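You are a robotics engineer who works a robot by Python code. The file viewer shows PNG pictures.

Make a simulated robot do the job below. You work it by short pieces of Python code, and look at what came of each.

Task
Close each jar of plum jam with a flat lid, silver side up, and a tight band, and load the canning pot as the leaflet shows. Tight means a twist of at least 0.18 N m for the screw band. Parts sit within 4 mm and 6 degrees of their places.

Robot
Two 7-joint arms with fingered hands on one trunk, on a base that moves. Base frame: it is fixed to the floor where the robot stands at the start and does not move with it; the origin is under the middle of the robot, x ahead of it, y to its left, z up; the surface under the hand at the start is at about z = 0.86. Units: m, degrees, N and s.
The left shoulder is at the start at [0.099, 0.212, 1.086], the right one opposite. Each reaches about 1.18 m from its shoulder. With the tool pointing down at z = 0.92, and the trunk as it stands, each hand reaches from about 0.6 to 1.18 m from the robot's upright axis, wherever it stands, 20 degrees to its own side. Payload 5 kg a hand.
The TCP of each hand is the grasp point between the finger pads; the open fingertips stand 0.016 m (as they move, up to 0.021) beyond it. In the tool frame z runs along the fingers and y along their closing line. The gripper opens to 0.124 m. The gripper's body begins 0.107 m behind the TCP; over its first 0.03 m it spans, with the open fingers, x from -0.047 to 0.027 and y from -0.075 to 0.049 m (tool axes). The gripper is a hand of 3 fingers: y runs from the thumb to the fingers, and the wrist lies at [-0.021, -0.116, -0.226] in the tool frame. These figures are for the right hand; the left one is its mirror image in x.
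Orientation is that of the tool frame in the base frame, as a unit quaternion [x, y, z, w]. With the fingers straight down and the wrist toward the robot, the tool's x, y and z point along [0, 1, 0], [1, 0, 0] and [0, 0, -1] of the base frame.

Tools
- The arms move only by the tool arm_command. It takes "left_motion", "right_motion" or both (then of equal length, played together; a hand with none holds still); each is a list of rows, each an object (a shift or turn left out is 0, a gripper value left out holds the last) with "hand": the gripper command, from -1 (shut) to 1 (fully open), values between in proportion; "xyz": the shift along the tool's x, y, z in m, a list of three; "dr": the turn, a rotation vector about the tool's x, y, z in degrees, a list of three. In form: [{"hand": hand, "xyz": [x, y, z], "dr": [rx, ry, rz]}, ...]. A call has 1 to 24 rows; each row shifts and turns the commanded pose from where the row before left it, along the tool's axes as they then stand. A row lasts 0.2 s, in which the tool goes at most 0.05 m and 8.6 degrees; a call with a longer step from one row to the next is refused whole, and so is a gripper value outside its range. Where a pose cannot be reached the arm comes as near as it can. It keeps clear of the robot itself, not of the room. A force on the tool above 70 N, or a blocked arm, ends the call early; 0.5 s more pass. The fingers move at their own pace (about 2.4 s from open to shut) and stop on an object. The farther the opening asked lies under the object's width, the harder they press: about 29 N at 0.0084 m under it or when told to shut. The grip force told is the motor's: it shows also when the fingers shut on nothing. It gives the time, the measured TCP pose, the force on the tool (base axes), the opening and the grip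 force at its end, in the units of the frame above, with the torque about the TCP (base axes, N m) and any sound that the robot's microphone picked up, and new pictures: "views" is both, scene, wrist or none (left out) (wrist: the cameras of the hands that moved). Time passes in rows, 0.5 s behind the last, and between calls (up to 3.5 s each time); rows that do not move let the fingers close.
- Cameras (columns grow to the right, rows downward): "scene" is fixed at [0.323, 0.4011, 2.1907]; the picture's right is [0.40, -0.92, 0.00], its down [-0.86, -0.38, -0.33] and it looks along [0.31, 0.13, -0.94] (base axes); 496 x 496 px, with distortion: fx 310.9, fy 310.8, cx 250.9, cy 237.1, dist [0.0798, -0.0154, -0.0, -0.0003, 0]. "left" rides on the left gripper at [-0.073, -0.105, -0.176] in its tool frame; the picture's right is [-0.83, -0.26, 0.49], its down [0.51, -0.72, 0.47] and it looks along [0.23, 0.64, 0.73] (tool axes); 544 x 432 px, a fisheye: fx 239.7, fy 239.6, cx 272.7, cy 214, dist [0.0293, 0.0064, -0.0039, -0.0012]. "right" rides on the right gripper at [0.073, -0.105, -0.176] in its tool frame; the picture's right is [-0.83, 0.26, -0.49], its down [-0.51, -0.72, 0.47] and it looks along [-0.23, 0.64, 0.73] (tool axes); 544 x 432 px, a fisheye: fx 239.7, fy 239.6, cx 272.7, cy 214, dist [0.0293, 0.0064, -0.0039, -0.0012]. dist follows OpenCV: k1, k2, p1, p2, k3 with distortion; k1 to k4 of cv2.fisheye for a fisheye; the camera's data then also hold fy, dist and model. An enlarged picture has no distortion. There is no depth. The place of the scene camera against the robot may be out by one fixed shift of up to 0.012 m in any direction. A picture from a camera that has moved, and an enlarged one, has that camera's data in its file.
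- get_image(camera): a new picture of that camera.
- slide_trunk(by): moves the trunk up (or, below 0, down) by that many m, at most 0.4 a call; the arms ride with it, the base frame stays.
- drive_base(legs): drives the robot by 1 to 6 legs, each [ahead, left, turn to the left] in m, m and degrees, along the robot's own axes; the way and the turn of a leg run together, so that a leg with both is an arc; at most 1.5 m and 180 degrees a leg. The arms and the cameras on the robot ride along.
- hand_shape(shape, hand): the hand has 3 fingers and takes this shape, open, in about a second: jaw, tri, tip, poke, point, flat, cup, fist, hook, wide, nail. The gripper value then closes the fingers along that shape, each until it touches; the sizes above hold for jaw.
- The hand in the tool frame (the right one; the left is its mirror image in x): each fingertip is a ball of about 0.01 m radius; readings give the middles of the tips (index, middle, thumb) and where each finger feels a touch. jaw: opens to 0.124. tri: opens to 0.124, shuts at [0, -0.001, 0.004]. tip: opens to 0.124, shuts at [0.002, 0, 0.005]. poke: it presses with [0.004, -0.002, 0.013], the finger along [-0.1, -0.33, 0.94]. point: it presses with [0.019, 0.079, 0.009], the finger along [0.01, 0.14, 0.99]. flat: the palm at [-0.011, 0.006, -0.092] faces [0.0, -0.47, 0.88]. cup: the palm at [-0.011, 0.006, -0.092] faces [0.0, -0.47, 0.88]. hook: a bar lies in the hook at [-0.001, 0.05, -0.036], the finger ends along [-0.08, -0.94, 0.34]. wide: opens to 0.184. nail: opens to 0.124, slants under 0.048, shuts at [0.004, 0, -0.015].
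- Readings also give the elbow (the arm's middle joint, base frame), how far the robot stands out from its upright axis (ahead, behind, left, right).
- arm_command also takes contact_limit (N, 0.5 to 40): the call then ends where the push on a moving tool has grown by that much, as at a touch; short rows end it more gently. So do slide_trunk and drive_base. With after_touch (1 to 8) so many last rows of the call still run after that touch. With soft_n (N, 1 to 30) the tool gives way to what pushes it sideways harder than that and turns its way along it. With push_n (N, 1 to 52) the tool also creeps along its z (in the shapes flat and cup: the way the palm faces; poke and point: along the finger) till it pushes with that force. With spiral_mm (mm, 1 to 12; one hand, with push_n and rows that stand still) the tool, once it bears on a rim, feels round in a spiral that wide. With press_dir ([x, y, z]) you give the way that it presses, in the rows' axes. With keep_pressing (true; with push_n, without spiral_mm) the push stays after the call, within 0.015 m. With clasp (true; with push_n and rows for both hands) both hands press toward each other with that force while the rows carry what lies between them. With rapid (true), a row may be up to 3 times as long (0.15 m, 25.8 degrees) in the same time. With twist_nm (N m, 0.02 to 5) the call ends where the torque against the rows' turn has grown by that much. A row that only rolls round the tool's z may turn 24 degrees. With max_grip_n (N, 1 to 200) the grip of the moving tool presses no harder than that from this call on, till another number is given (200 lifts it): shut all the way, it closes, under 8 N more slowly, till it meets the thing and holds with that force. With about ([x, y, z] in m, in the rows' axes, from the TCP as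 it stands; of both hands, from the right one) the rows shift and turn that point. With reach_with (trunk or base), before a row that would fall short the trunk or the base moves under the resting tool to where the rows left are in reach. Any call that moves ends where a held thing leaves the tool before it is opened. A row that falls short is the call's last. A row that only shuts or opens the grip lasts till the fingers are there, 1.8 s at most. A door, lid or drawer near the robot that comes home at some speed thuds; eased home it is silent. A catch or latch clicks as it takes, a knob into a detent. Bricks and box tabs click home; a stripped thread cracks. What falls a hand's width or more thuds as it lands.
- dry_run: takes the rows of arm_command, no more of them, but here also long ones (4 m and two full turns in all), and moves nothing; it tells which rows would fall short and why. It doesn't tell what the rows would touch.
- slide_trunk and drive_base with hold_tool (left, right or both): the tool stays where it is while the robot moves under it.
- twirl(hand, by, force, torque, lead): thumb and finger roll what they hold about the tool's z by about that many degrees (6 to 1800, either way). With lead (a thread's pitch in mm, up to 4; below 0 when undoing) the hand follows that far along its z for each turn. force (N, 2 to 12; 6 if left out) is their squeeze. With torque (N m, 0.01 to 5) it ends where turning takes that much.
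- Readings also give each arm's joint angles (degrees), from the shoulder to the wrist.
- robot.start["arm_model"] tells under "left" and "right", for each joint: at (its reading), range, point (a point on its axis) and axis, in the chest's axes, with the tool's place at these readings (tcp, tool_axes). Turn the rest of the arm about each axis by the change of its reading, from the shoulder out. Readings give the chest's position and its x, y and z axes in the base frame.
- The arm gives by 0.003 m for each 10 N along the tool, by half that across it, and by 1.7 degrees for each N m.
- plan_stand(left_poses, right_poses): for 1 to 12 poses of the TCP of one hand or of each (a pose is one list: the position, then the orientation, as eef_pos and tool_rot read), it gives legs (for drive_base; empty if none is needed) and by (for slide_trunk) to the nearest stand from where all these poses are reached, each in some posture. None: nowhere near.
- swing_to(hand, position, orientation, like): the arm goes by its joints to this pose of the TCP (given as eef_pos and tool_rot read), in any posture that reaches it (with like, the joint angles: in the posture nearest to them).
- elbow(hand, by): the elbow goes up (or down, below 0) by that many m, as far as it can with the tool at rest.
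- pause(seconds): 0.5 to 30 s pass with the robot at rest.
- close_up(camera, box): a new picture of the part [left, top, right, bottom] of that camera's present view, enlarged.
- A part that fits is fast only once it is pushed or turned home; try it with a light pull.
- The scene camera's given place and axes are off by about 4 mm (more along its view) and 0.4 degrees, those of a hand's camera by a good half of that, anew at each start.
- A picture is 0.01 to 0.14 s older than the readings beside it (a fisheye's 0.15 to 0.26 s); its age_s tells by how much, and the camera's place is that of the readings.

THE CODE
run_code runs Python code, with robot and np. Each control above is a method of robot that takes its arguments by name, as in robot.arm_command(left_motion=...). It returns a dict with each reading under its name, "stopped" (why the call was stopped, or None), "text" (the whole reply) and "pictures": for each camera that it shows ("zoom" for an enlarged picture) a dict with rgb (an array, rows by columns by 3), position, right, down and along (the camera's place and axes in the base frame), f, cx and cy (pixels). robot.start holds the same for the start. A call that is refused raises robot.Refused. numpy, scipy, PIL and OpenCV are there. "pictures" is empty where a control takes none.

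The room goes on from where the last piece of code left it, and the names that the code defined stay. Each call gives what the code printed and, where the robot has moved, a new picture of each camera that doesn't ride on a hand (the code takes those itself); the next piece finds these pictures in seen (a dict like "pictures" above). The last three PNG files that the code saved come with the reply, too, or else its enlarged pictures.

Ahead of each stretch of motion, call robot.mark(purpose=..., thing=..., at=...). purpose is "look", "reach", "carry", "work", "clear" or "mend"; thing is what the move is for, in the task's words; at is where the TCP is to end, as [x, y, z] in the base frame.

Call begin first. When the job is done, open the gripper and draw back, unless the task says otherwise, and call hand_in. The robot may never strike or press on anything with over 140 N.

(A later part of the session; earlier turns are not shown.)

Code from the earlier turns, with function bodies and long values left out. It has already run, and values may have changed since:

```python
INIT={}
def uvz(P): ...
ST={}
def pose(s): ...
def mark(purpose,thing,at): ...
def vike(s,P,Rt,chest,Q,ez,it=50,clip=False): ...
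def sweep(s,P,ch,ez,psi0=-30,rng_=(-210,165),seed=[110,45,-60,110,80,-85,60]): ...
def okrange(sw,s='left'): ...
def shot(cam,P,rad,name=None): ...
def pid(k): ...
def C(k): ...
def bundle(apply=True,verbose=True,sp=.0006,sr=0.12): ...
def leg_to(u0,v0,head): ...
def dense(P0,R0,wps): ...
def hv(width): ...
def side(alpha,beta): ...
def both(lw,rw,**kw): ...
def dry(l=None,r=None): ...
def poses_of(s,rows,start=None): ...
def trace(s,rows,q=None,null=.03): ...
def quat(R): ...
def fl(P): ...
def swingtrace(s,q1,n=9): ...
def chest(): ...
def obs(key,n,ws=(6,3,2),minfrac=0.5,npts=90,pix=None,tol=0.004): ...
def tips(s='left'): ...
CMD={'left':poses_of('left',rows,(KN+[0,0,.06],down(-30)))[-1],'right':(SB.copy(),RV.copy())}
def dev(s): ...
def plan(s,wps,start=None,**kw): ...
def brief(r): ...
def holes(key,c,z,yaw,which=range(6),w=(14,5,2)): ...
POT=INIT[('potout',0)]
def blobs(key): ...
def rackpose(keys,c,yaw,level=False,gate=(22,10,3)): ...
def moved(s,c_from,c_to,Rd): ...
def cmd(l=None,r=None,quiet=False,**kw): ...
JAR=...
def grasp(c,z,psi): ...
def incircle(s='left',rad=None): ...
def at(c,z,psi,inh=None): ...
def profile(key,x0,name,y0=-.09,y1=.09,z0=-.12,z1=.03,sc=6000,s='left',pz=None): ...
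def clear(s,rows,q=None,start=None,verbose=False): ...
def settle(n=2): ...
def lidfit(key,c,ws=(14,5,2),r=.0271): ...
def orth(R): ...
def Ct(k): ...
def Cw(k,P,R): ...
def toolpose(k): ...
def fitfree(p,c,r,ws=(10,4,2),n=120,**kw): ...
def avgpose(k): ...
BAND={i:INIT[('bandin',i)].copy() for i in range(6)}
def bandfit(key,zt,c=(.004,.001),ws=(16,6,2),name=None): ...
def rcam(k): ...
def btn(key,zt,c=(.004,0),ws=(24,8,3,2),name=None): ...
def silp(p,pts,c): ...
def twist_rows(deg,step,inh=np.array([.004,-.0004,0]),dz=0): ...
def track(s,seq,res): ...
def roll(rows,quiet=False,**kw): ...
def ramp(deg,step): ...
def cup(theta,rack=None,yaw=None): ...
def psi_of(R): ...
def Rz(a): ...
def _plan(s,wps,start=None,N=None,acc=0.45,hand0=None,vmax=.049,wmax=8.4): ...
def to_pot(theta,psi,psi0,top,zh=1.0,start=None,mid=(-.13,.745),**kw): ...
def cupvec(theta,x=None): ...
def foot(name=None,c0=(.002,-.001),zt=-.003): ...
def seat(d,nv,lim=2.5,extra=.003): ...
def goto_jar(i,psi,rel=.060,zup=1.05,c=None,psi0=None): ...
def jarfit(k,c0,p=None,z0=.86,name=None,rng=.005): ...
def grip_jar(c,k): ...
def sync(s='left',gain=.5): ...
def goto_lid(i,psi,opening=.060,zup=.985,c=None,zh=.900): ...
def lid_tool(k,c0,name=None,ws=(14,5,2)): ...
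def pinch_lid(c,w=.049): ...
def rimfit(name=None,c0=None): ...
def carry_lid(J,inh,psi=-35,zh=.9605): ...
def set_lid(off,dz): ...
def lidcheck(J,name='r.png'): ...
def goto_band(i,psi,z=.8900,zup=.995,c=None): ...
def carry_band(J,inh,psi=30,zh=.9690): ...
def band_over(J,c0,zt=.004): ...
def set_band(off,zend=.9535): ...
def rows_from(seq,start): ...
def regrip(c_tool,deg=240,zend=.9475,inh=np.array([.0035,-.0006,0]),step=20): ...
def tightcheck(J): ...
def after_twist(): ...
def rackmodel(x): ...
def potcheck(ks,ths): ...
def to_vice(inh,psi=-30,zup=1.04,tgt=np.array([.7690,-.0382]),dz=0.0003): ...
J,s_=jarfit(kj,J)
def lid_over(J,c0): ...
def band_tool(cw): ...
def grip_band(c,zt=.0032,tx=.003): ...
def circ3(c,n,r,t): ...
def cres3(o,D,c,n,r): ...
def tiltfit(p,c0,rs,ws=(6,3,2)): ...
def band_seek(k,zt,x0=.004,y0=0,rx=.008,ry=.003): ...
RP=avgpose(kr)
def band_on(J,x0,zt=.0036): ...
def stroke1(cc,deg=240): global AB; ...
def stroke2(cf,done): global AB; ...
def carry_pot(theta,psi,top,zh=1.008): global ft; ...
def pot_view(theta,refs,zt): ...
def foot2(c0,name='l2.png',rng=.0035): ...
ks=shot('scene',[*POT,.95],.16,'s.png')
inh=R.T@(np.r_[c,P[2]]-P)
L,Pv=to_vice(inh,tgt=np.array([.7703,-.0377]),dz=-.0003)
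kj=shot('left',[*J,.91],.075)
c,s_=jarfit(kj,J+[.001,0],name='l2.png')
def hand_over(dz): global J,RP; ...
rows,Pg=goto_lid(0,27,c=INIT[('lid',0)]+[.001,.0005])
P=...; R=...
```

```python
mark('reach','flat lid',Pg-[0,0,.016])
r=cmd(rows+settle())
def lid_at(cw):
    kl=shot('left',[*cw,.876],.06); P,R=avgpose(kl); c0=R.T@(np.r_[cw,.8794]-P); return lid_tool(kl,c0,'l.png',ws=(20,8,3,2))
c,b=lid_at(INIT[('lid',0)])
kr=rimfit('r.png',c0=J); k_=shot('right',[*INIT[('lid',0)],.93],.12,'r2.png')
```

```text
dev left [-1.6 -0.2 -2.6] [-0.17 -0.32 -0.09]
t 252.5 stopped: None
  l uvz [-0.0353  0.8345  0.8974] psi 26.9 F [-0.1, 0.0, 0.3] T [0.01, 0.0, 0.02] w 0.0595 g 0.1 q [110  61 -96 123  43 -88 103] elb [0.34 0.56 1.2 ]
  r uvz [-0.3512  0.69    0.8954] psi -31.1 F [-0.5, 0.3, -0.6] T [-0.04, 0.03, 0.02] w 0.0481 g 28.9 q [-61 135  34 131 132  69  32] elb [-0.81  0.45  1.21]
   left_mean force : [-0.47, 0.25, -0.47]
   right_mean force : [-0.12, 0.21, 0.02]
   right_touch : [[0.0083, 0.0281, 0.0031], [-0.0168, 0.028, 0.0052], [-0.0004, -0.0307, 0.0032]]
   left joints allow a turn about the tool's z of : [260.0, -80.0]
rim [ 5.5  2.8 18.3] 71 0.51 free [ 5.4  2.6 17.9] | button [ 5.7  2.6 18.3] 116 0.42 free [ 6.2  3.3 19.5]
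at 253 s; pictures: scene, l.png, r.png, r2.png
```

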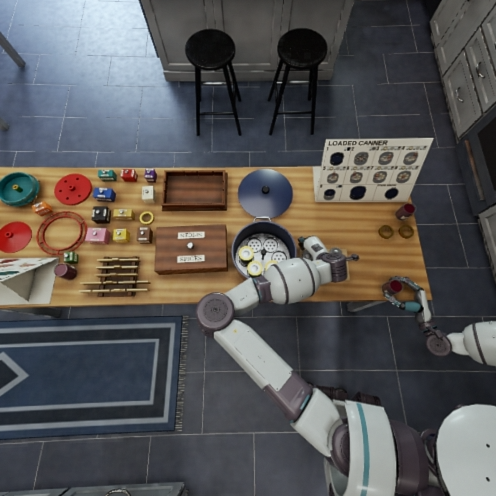

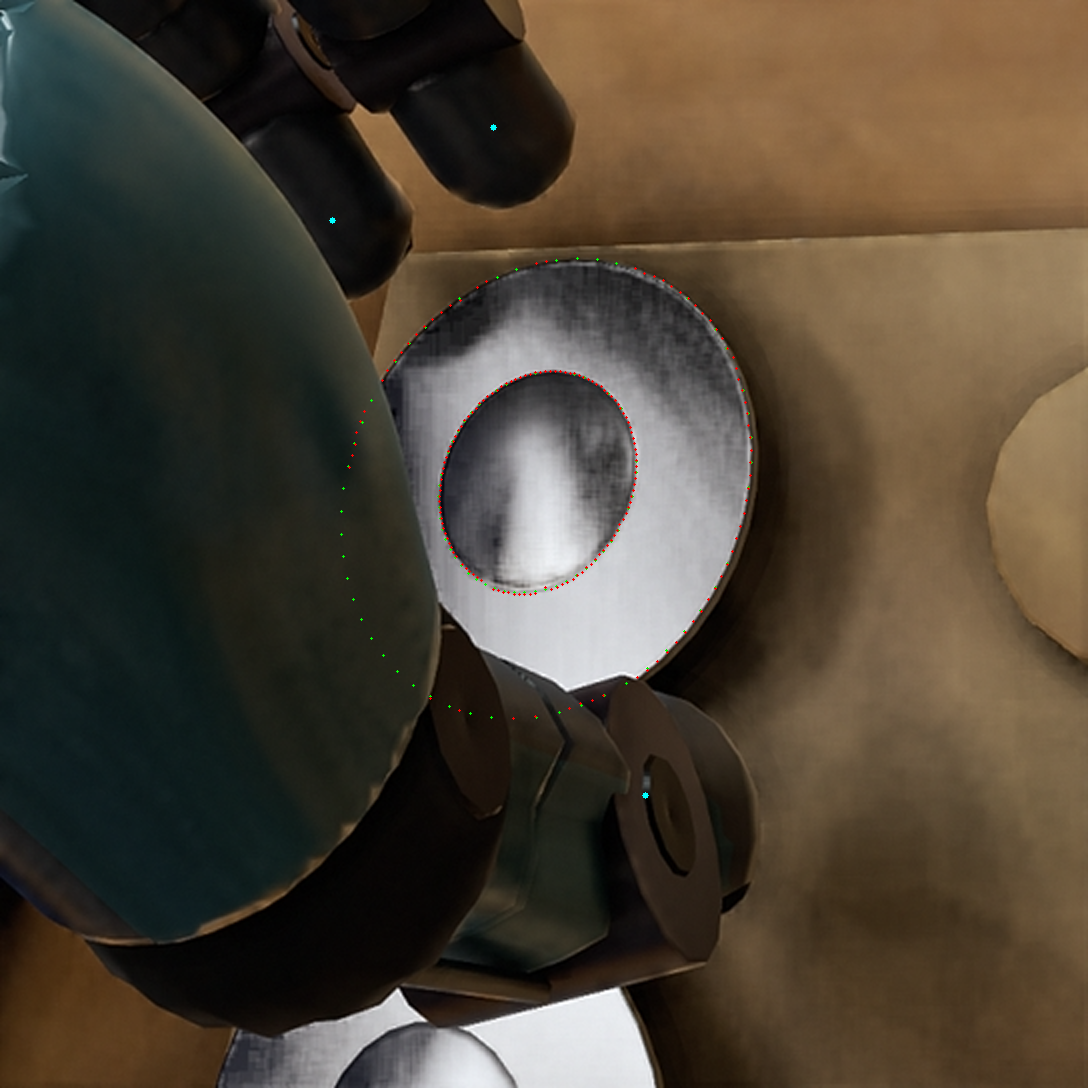

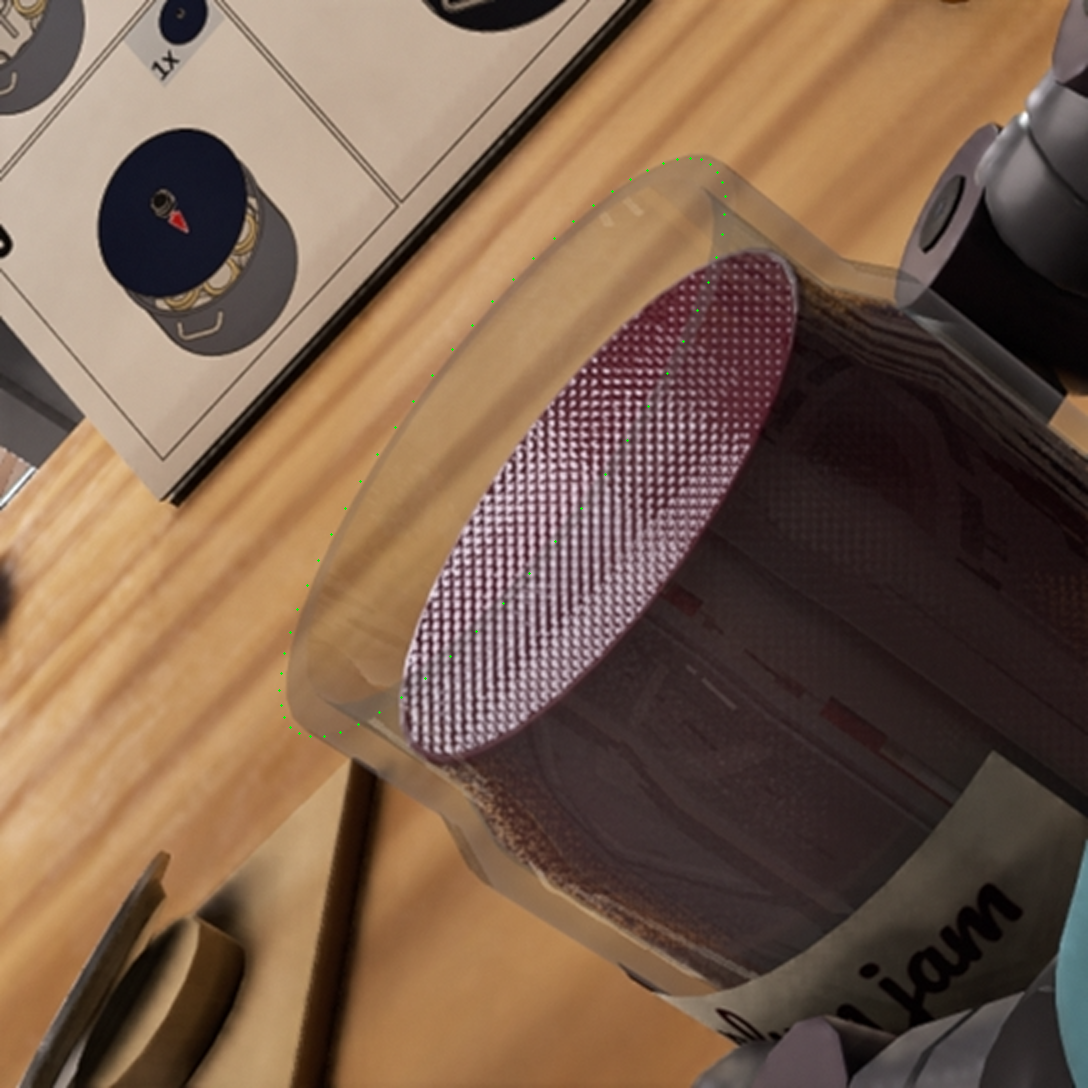

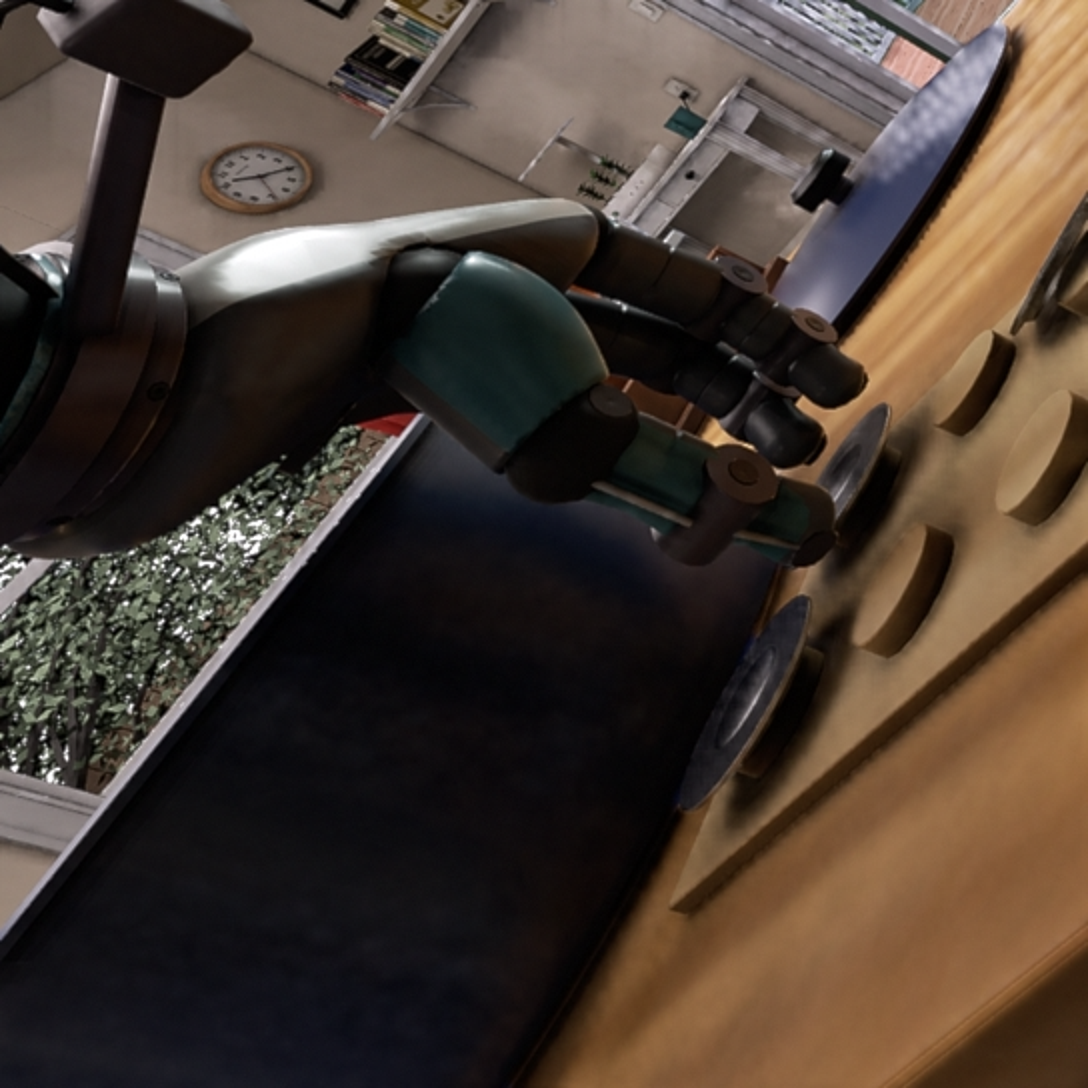

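```python
def pinch_lid(c,w=.049,tx=.0032):
    d=np.array(c)-[tx,.0000,.0045]; P0,R0=CMD['left']
    rows=plan('left',[(P0+R0@d,R0,{'v':.006})])
    return cmd(rows+[{'hand':hv(w)}]+settle(1),contact_limit=2.5)
sync('left',.4)
r=pinch_lid([.0055,.0026,.0181],w=.0487)
kl=shot('left',pose('left')[0],.05); c,b=lid_tool(kl,[.004,0,.0046],'l.png'); print(ST['left_fingertips'])
```

```text
dev left [ 0.1 -0.  -2.5] [-0.1  -0.19 -0.16]
t 255.0 stopped: None
  l uvz [-0.0311  0.8358  0.8829] psi 26.8 F [0.1, -0.7, -0.9] T [-0.03, 0.03, -0.02] w 0.0483 g 1.8 q [110  61 -98 122  42 -87 104] elb [0.34 0.56 1.19]
  r uvz [-0.3512  0.69    0.8953] psi -31.1 F [-0.3, 0.4, -0.5] T [-0.04, 0.0, 0.05] w 0.0481 g 29.0 q [-61 135  34 131 132  69  32] elb [-0.81  0.45  1.21]
   left_mean force : [-0.15, 0.38, 0.27]
   left_touch : [[-0.0057, 0.0264, 0.005], [0.0123, 0.0261, 0.0052], [0.0004, -0.0245, 0.0035]]
   right_mean force : [0.12, 0.31, 0.0]
   right_touch : [[0.0076, 0.0278, 0.0028], [-0.0163, 0.0278, 0.0052], [0.0, -0.0302, 0.0029]]
   left joints allow a turn about the tool's z of : [260.0, -80.0]
rim [3.1 0.9 4.6] 52 0.49 free [2.9 0.4 3.5] | button [2.9 1.2 4.6] 99 0.4 free [3.7 2.7 6.9]
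[[-0.0093, 0.0336, 0.0045], [0.016, 0.0343, 0.0051], [-0.0005, -0.0346, 0.0035]]
at 255 s; pictures: scene, l.png
```

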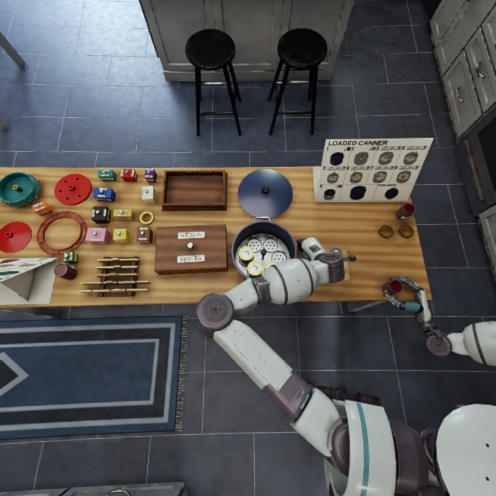

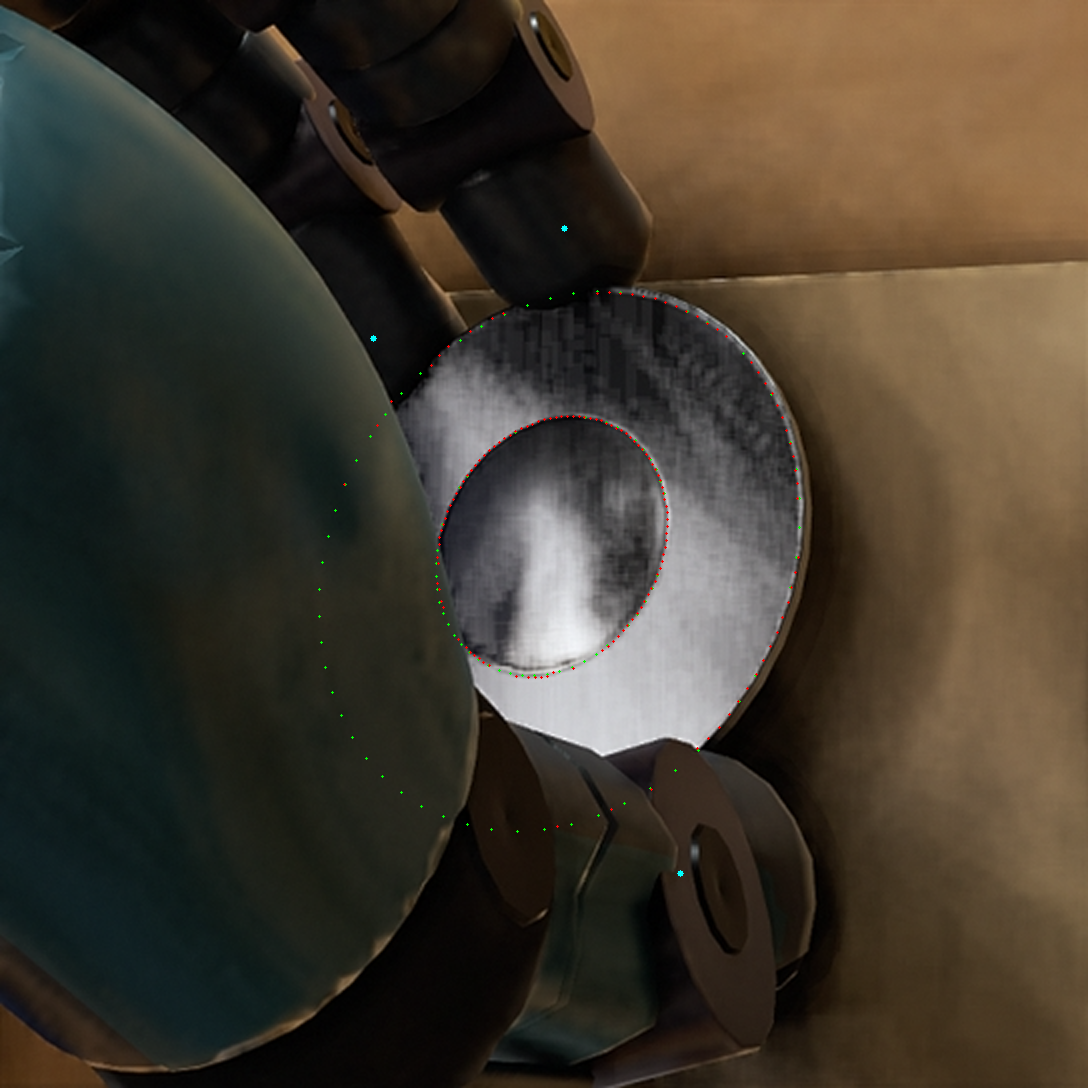

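```python
sync('left',.4)
rows,Ph=carry_lid(J+[.0003,-.0003],np.array([.003,.0005]),psi=-25); clear('left',rows)
mark('carry','flat lid onto the jar, silver side up',Ph-[0,0,.01])
r=cmd(rows+settle(1))
cw=lid_over(J,(.003,.0005))
```

```text
16 rows: pot clearance 0.076, joint margin 12, err 0.000, end q [114  33 -93 130  47 -84  84] elb [0.15 0.68 1.2 ]
 dev left [ 1.7 -0.2 -1.4] [0.33 0.24 0.21]
t 258.5 stopped: None
  l uvz [-0.3531  0.6858  0.9591] psi -24.8 F [0.3, 0.2, 0.3] T [0.02, -0.01, -0.01] w 0.0483 g 0.7 q [115  34 -94 130  48 -83  85] elb [0.15 0.68 1.21]
  r uvz [-0.3513  0.6901  0.8953] psi -31.1 F [-0.5, 0.2, 0.8] T [-0.11, 0.01, -0.01] w 0.0481 g 29.3 q [-61 135  34 131 132  69  32] elb [-0.81  0.45  1.21]
   left_mean force : [0.15, -0.18, -0.09]
   left_touch : [[-0.006, 0.0267, 0.0051], None, [0.001, -0.0252, 0.0039]]
   right_mean force : [0.11, 0.42, -0.03]
   right_touch : [[0.0089, 0.0281, 0.003], [-0.0164, 0.028, 0.0052], [-0.0003, -0.0296, 0.0031]]
   left joints allow a turn about the tool's z of : [250.0, -90.0]
rim [2.3 0.6 4.6] 47 0.53 free [ 1.8 -0.5  2.8] | button [3.  1.2 4.6] 90 0.38 free [ 4.9  4.  10. ]
lid by left [ 0.7709 -0.0375  0.9536]
lid by right [ 0.775  -0.0353  0.953 ] 78 0.57
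offset: same picture [-0.4 -1.2] right [-2.  -0.7] pose [ 0.5 -0.3]
at 259 s; pictures: scene, r.png, l.png
```

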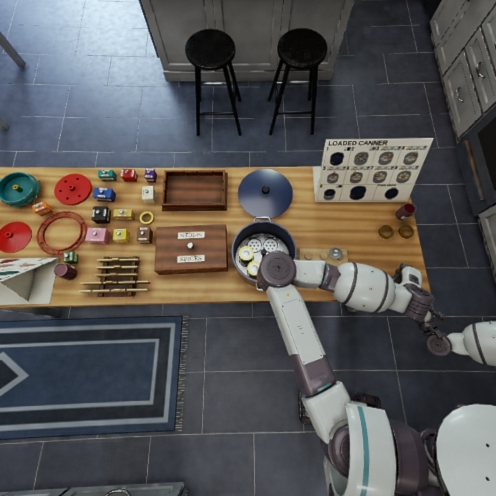

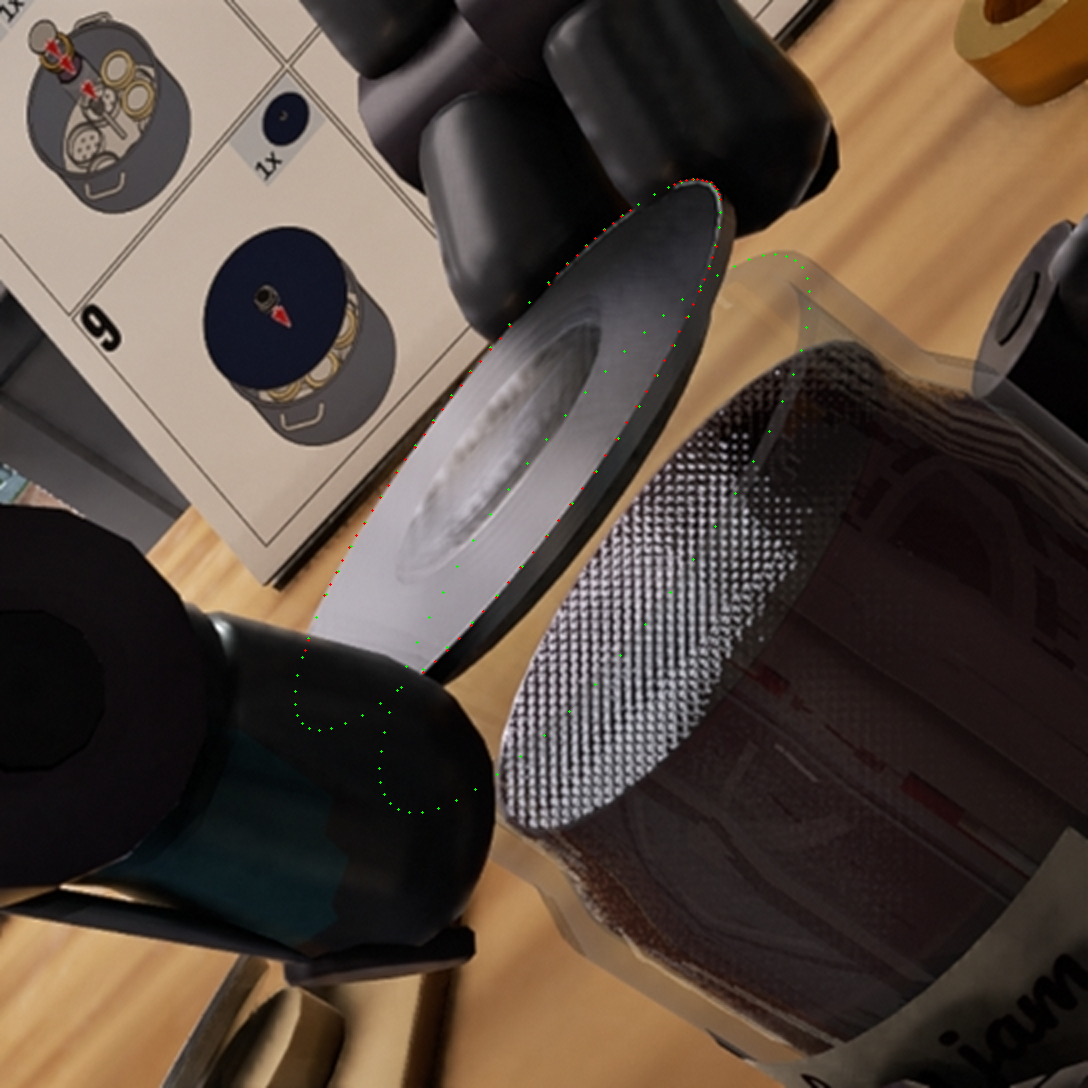

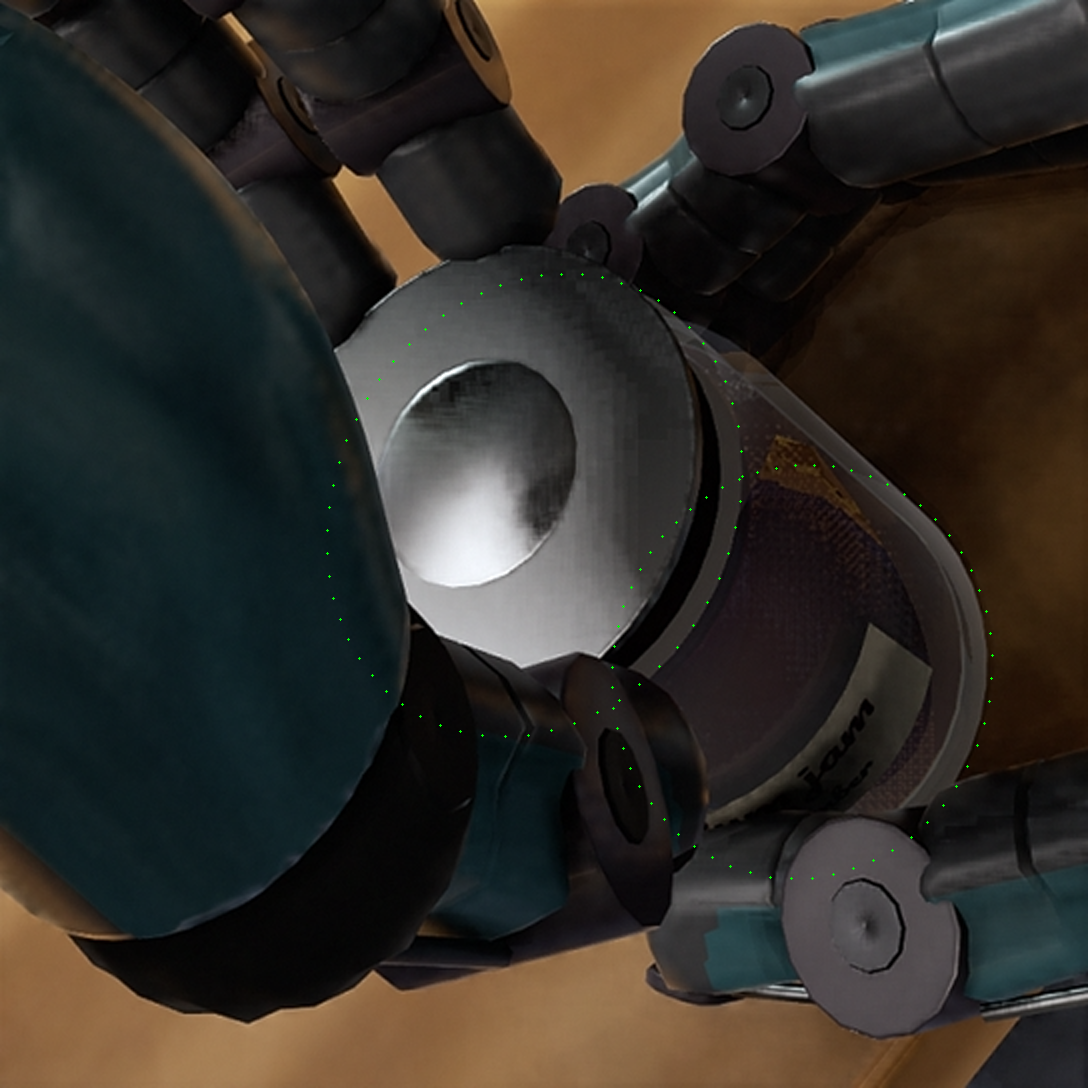

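```python
r=set_lid([-.0006,-.0006],-.0076)
c=lidcheck(J)
```

```text
dev left [ 1.1  1.6 -1.4] [0.4  0.1  0.21]
t 259.6 stopped: None
  l uvz [-0.354   0.6868  0.9515] psi -24.8 F [0.6, -0.8, -0.3] T [0.02, 0.0, -0.02] w 0.048 g 1.1 q [114  33 -95 130  47 -82  86] elb [0.14 0.68 1.21]
  r uvz [-0.3512  0.6902  0.8958] psi -31.1 F [0.8, 0.2, 0.1] T [-0.05, -0.09, 0.02] w 0.0488 g 29.0 q [-61 135  34 131 132  69  32] elb [-0.81  0.45  1.21]
   left_touch : [[-0.0061, 0.0273, 0.0048], None, [0.0006, -0.0252, 0.0042]]
   right_touch : [[0.007, 0.0285, 0.0016], [-0.0158, 0.0277, 0.0042], [-0.0007, -0.0299, 0.0028]]
   left joints allow a turn about the tool's z of : [250.0, -90.0]
lid at z .9463 [ 0.7746 -0.0363  0.9463] 83 0.51 free [ 0.775  -0.0359  0.9461]
at 260 s; pictures: scene, r.png
```

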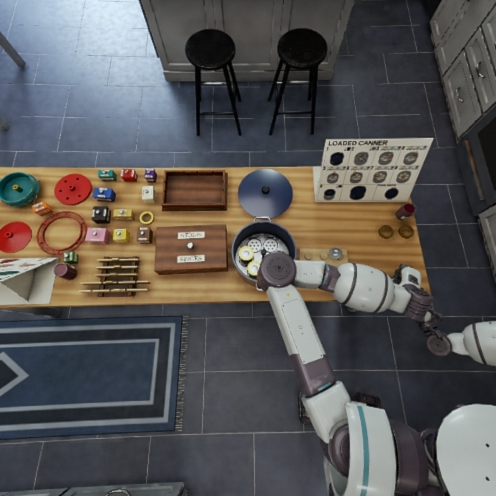

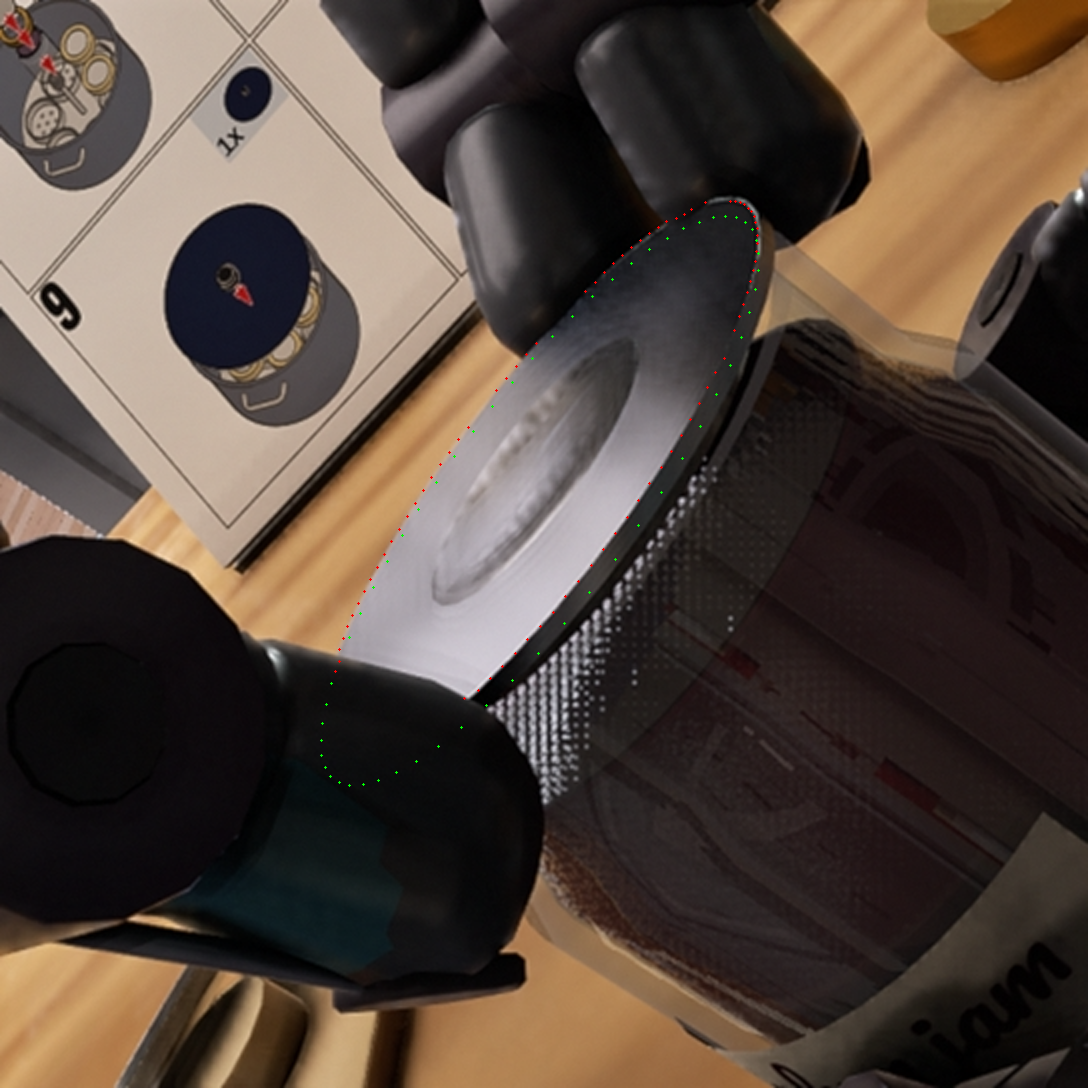

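```python
mark('clear','flat lid on the jar',CMD['left'][0])
r=cmd([{'xyz':[0,-.0004,.001]},{'hand':hv(.068)}])
c=lidcheck(J)
kl=shot('left',pose('left')[0]+[0,0,-.02],.06); c,b=lid_tool(kl,[.003,0,.005],'l.png')
```

```text
dev left [ 1.3  0.1 -1.9] [0.4  0.1  0.38]
t 261.1 stopped: None
  l uvz [-0.3537  0.6848  0.95  ] psi -24.6 F [0.4, 1.1, 1.0] T [0.03, -0.01, 0.04] w 0.0664 g 0.2 q [114  33 -95 130  47 -83  86] elb [0.15 0.68 1.2 ]
  r uvz [-0.3511  0.6902  0.8957] psi -31.0 F [2.3, 0.9, 0.8] T [-0.08, -0.07, 0.05] w 0.0484 g 29.2 q [-61 135  34 131 132  69  32] elb [-0.81  0.45  1.21]
   right_touch : [[0.0064, 0.0285, 0.0024], [-0.0166, 0.028, 0.0041], [-0.0007, -0.03, 0.0032]]
   left joints allow a turn about the tool's z of : [250.0, -90.0]
lid at z .9463 [ 0.7696 -0.0407  0.9463] 85 0.41 free [ 0.77   -0.0403  0.9461]
rim [3.  1.4 5. ] 55 0.52 free [2.7 0.5 3.6] | button [3.3 1.5 5. ] 100 0.36 free [3.4 1.8 5.5]
at 261 s; pictures: scene, r.png, l.png
```

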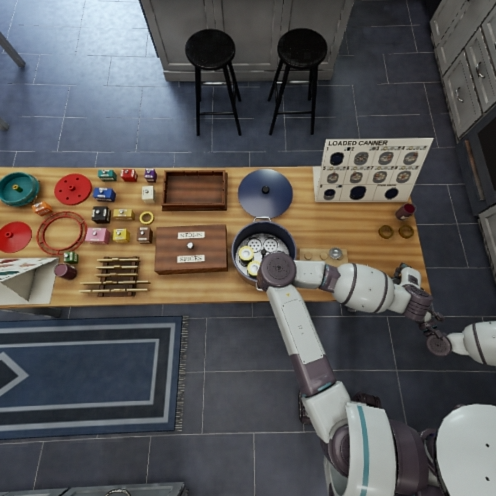

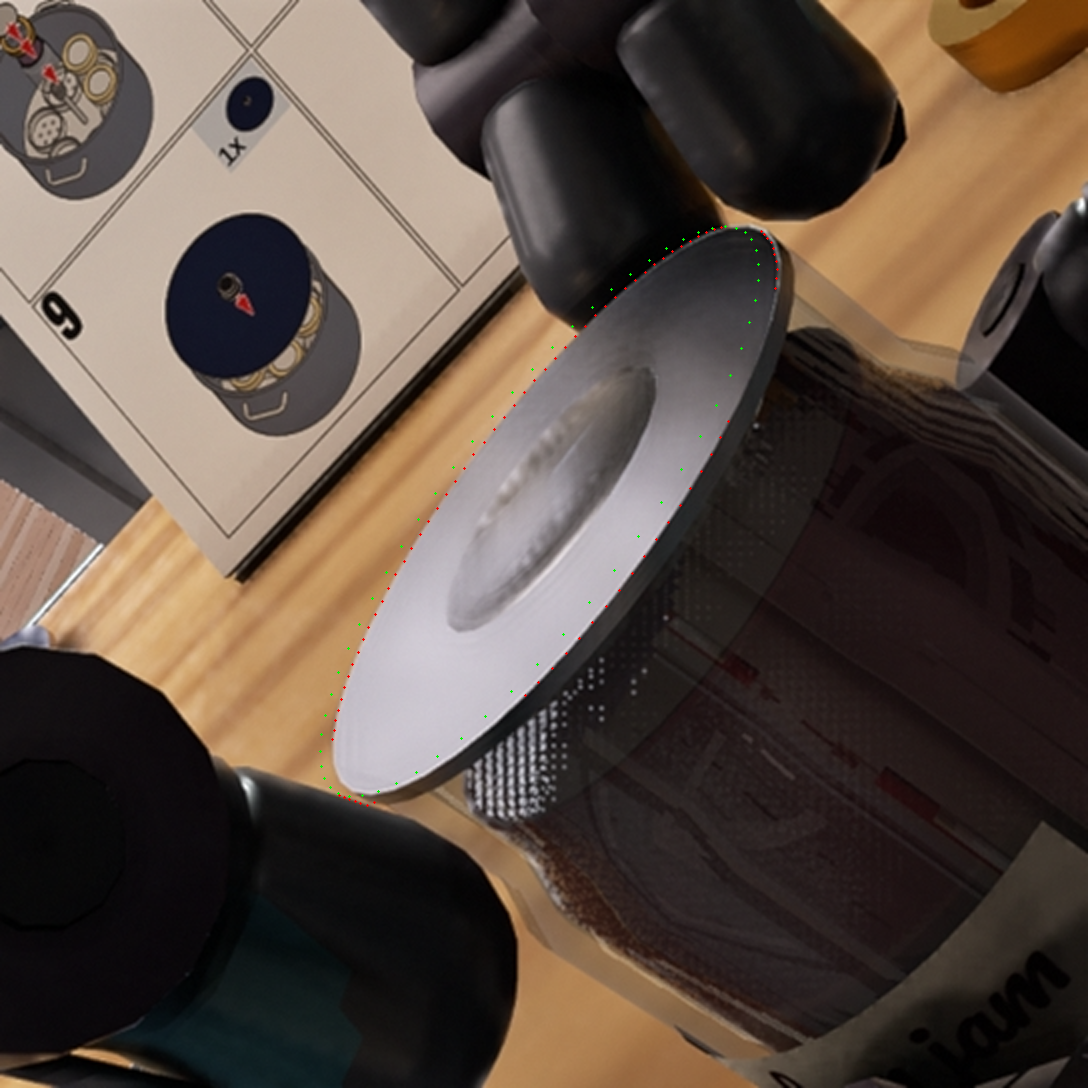

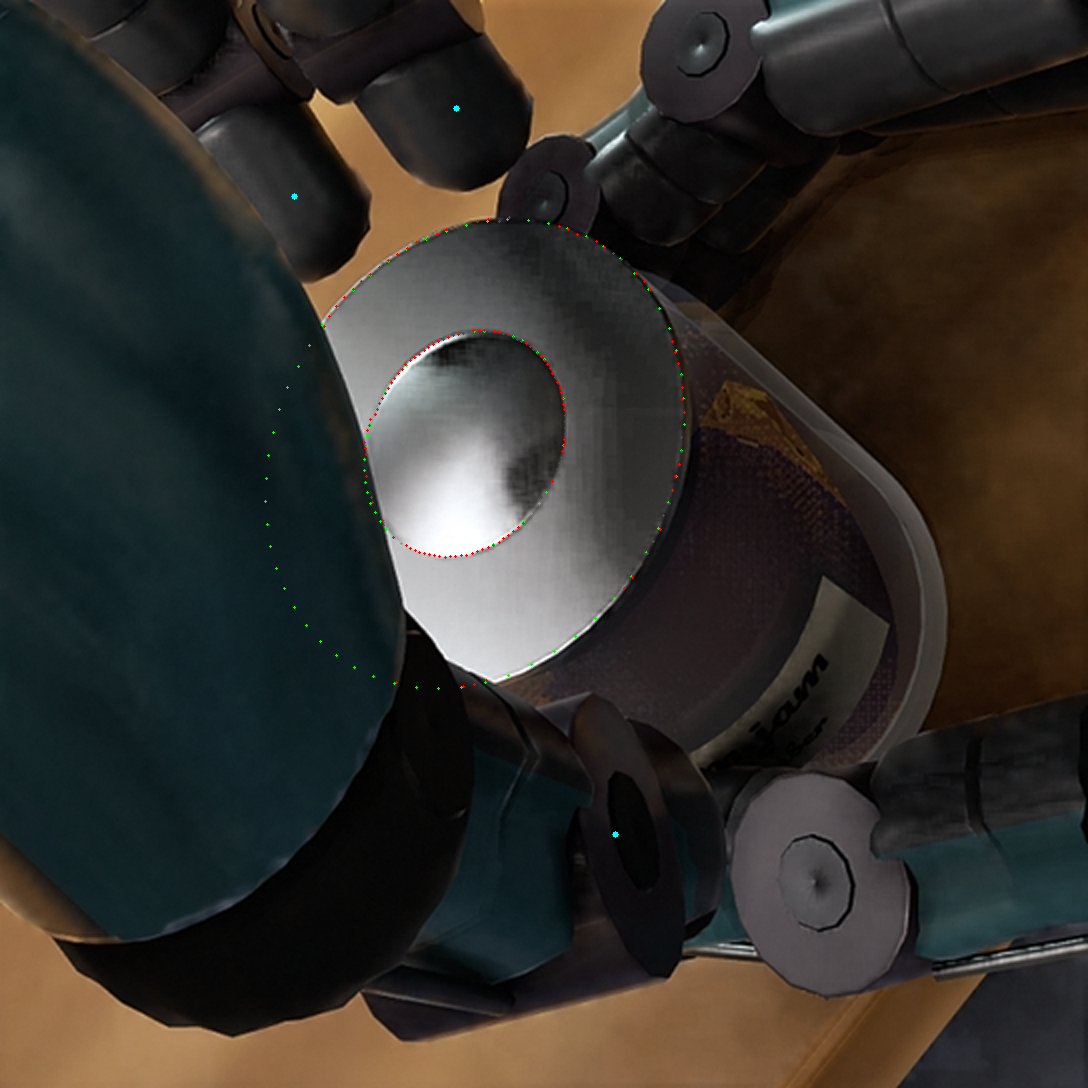

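```python
sync('left',.4)
rows,Pg=goto_band(3,15,c=BAND[3]+[.0005,.0015]); clear('left',rows)
mark('reach','screw band',Pg-[0,0,.012])
r=cmd(rows+settle())
cc,cf=band_tool(BAND[3])
```

```text
11 rows: pot clearance 0.116, joint margin 13, err 0.000, end q [111  19 -95  88  47 -87  98] elb [0.03 0.71 1.18]
 dev left [-1.   0.4 -1. ] [ 0.15  0.17 -0.23]
t 263.9 stopped: None
  l uvz [-0.3868  0.9412  0.889 ] psi 14.8 F [-0.7, 0.4, 0.2] T [0.0, -0.02, -0.02] w 0.0753 g 0.1 q [111  19 -96  87  47 -86  98] elb [0.02 0.71 1.18]
  r uvz [-0.3512  0.69    0.8956] psi -31.2 F [0.7, 1.0, 0.9] T [-0.08, -0.01, 0.0] w 0.0481 g 29.0 q [-61 135  34 131 132  69  32] elb [-0.81  0.45  1.22]
   left_mean force : [0.6, 0.28, 0.06]
   right_mean force : [-0.05, 0.7, 1.17]
   right_touch : [[0.0073, 0.0282, 0.0024], [-0.0151, 0.0277, 0.0049], [-0.0003, -0.0293, 0.0025]]
   left joints allow a turn about the tool's z of : [190.0, -110.0]
l_172 band inner [ 1.8 -0.4 15.1] 98 0.41 outer [ 2.  -0.4 15.1] 63 0.43
free [ 2.0225  0.0456 16.0137] [ 2.4066  0.648  17.027 ]
at 264 s; pictures: scene, l.png
```

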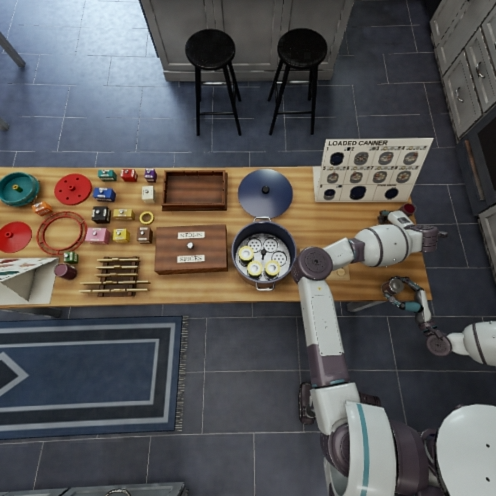

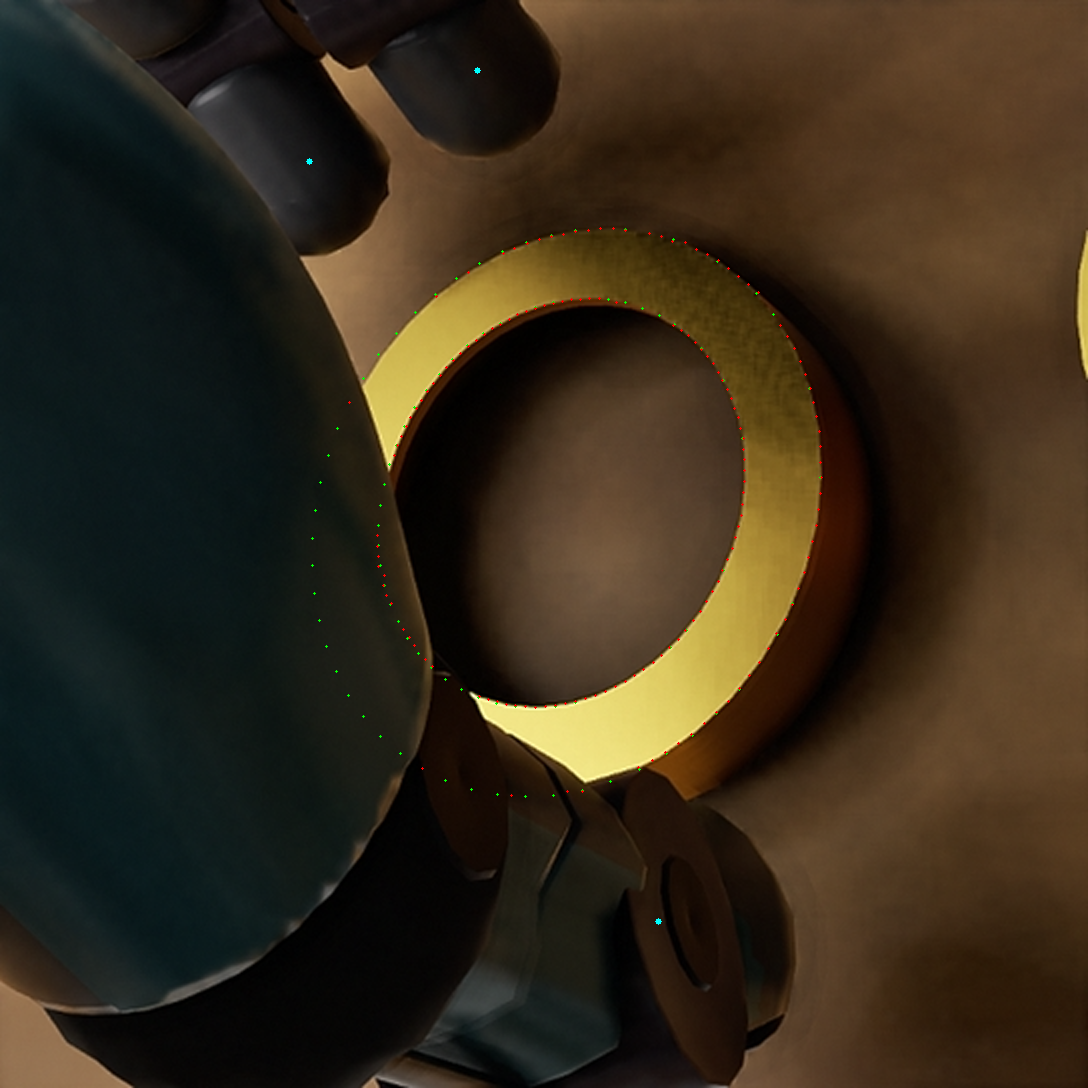

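```python
def grip_band(c,zt=.0033,tx=.0025,w=.049):
    d=np.array(c)-[tx,-.0002,zt]; P0,R0=CMD['left']
    rows=plan('left',[(P0+R0@d,R0,{'v':.005})])
    return cmd(rows+[{'hand':hv(w)}]+settle(1),contact_limit=3)
def band_in(zt=.0033,x0=.005):
    kl=shot('left',pose('left')[0]+[0,0,-.01],.05); c0=band_seek(kl,zt,x0=x0); cc,c2=bandfit(kl,zt,c=c0,ws=(6,3,2)); cf,e,rms=fitfree(Ct(kl),cc,.022,ws=(3,2)); print('free',cf*1000); return cc
sync('left',.4)
r=grip_band([.002,-.0001,.0157]); cc=band_in()
assert ST['left_gripper_force']>4 and None not in ST['left_touch'] and not r['stopped']
sync('left',.4)
rows,Ph=carry_band(J,cc); clear('left',rows)
mark('carry','screw band onto the jar',Ph-[0,0,.013])
r=cmd(rows)
c0=band_in(); cc,b=band_over(J,c0[:2],zt=.0033)
```

```text
dev left [0.3 1.2 0.5] [ 0.09  0.1  -0.14]
t 266.3 stopped: None
  l uvz [-0.3863  0.9424  0.8777] psi 14.8 F [-0.2, 0.3, 0.8] T [0.01, -0.03, -0.01] w 0.051 g 10.1 q [110  18 -96  87  46 -86  98] elb [0.02 0.71 1.17]
  r uvz [-0.3512  0.69    0.8956] psi -31.2 F [-0.7, 0.1, 0.6] T [-0.09, -0.01, 0.01] w 0.0481 g 29.1 q [-61 135  34 131 132  69  32] elb [-0.81  0.45  1.22]
   left_mean force : [-0.13, -0.09, 0.0]
   left_touch : [[-0.0063, 0.03, 0.0054], [0.0133, 0.0293, 0.0052], [0.0007, -0.0295, 0.0037]]
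   right_mean force : [0.22, 0.69, 0.81]
   right_touch : [[0.008, 0.0281, 0.0025], [-0.0148, 0.0267, 0.0051], [-0.0002, -0.0293, 0.0029]]
   left joints allow a turn about the tool's z of : [190.0, -110.0]
l_173 band inner [2.5 0.9 3.3] 69 0.48 outer [2.7 1.1 3.3] 49 0.46
free [2.8295 1.4204 4.2845]
13 rows: pot clearance 0.117, joint margin 2, err 0.000, end q [ 124   18 -102  121   68 -108  141] elb [0.02 0.71 1.28]
 dev left [-0.5  0.8 -0.4] [-0.11  0.08 -0.05]
t 269.2 stopped: None
  l uvz [-0.355   0.6888  0.9686] psi 30.0 F [-0.8, -0.1, -0.1] T [-0.05, 0.01, -0.01] w 0.0524 g 11.2 q [ 131   16 -109  121   72 -100  144] elb [0.01 0.7  1.34]
  r uvz [-0.3511  0.6899  0.8955] psi -31.2 F [-0.3, 0.3, 0.2] T [-0.12, -0.03, 0.02] w 0.0482 g 28.6 q [-61 135  34 130 132  69  32] elb [-0.81  0.45  1.22]
   left_mean force : [-0.09, -0.16, -0.11]
   left_touch : [[-0.0061, 0.0298, 0.0049], [0.0129, 0.029, 0.0039], [-0.0009, -0.0287, 0.0037]]
   right_mean force : [-0.21, 0.34, 1.42]
   right_touch : [[0.0073, 0.0278, 0.0018], [-0.0155, 0.0276, 0.0055], [-0.0003, -0.0304, 0.0031]]
   left joints allow a turn about the tool's z of : [110.0, -30.0]
l_174 band inner [2.6 0.3 3.3] 75 0.49 outer [2.8 0.4 3.3] 54 0.43
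free [2.8814 0.754  4.2229]
l_175 band inner [2.6 0.3 3.3] 73 0.48 outer [2.8 0.4 3.3] 55 0.44
free [2.9 0.9 4.4]
l_175 button [ 1.9 -0.5 21.3] 86 0.48 r 12.97
jar by pose in tool [ 3.2  1.4 21.3]
band by left [ 0.7712 -0.0391  0.9643] by right [ 0.7723 -0.0381  0.9644] 70 0.58 at left z [ 0.7727 -0.0376  0.9643]
offset to lid [  0.4  -1.2 -18. ] to jar (left) [0.2 1.3] (right) [-1.3 -0.2] tilt [-0.09  0.2 ]
at 269 s; pictures: scene, l.png, l2.png, r.png
```

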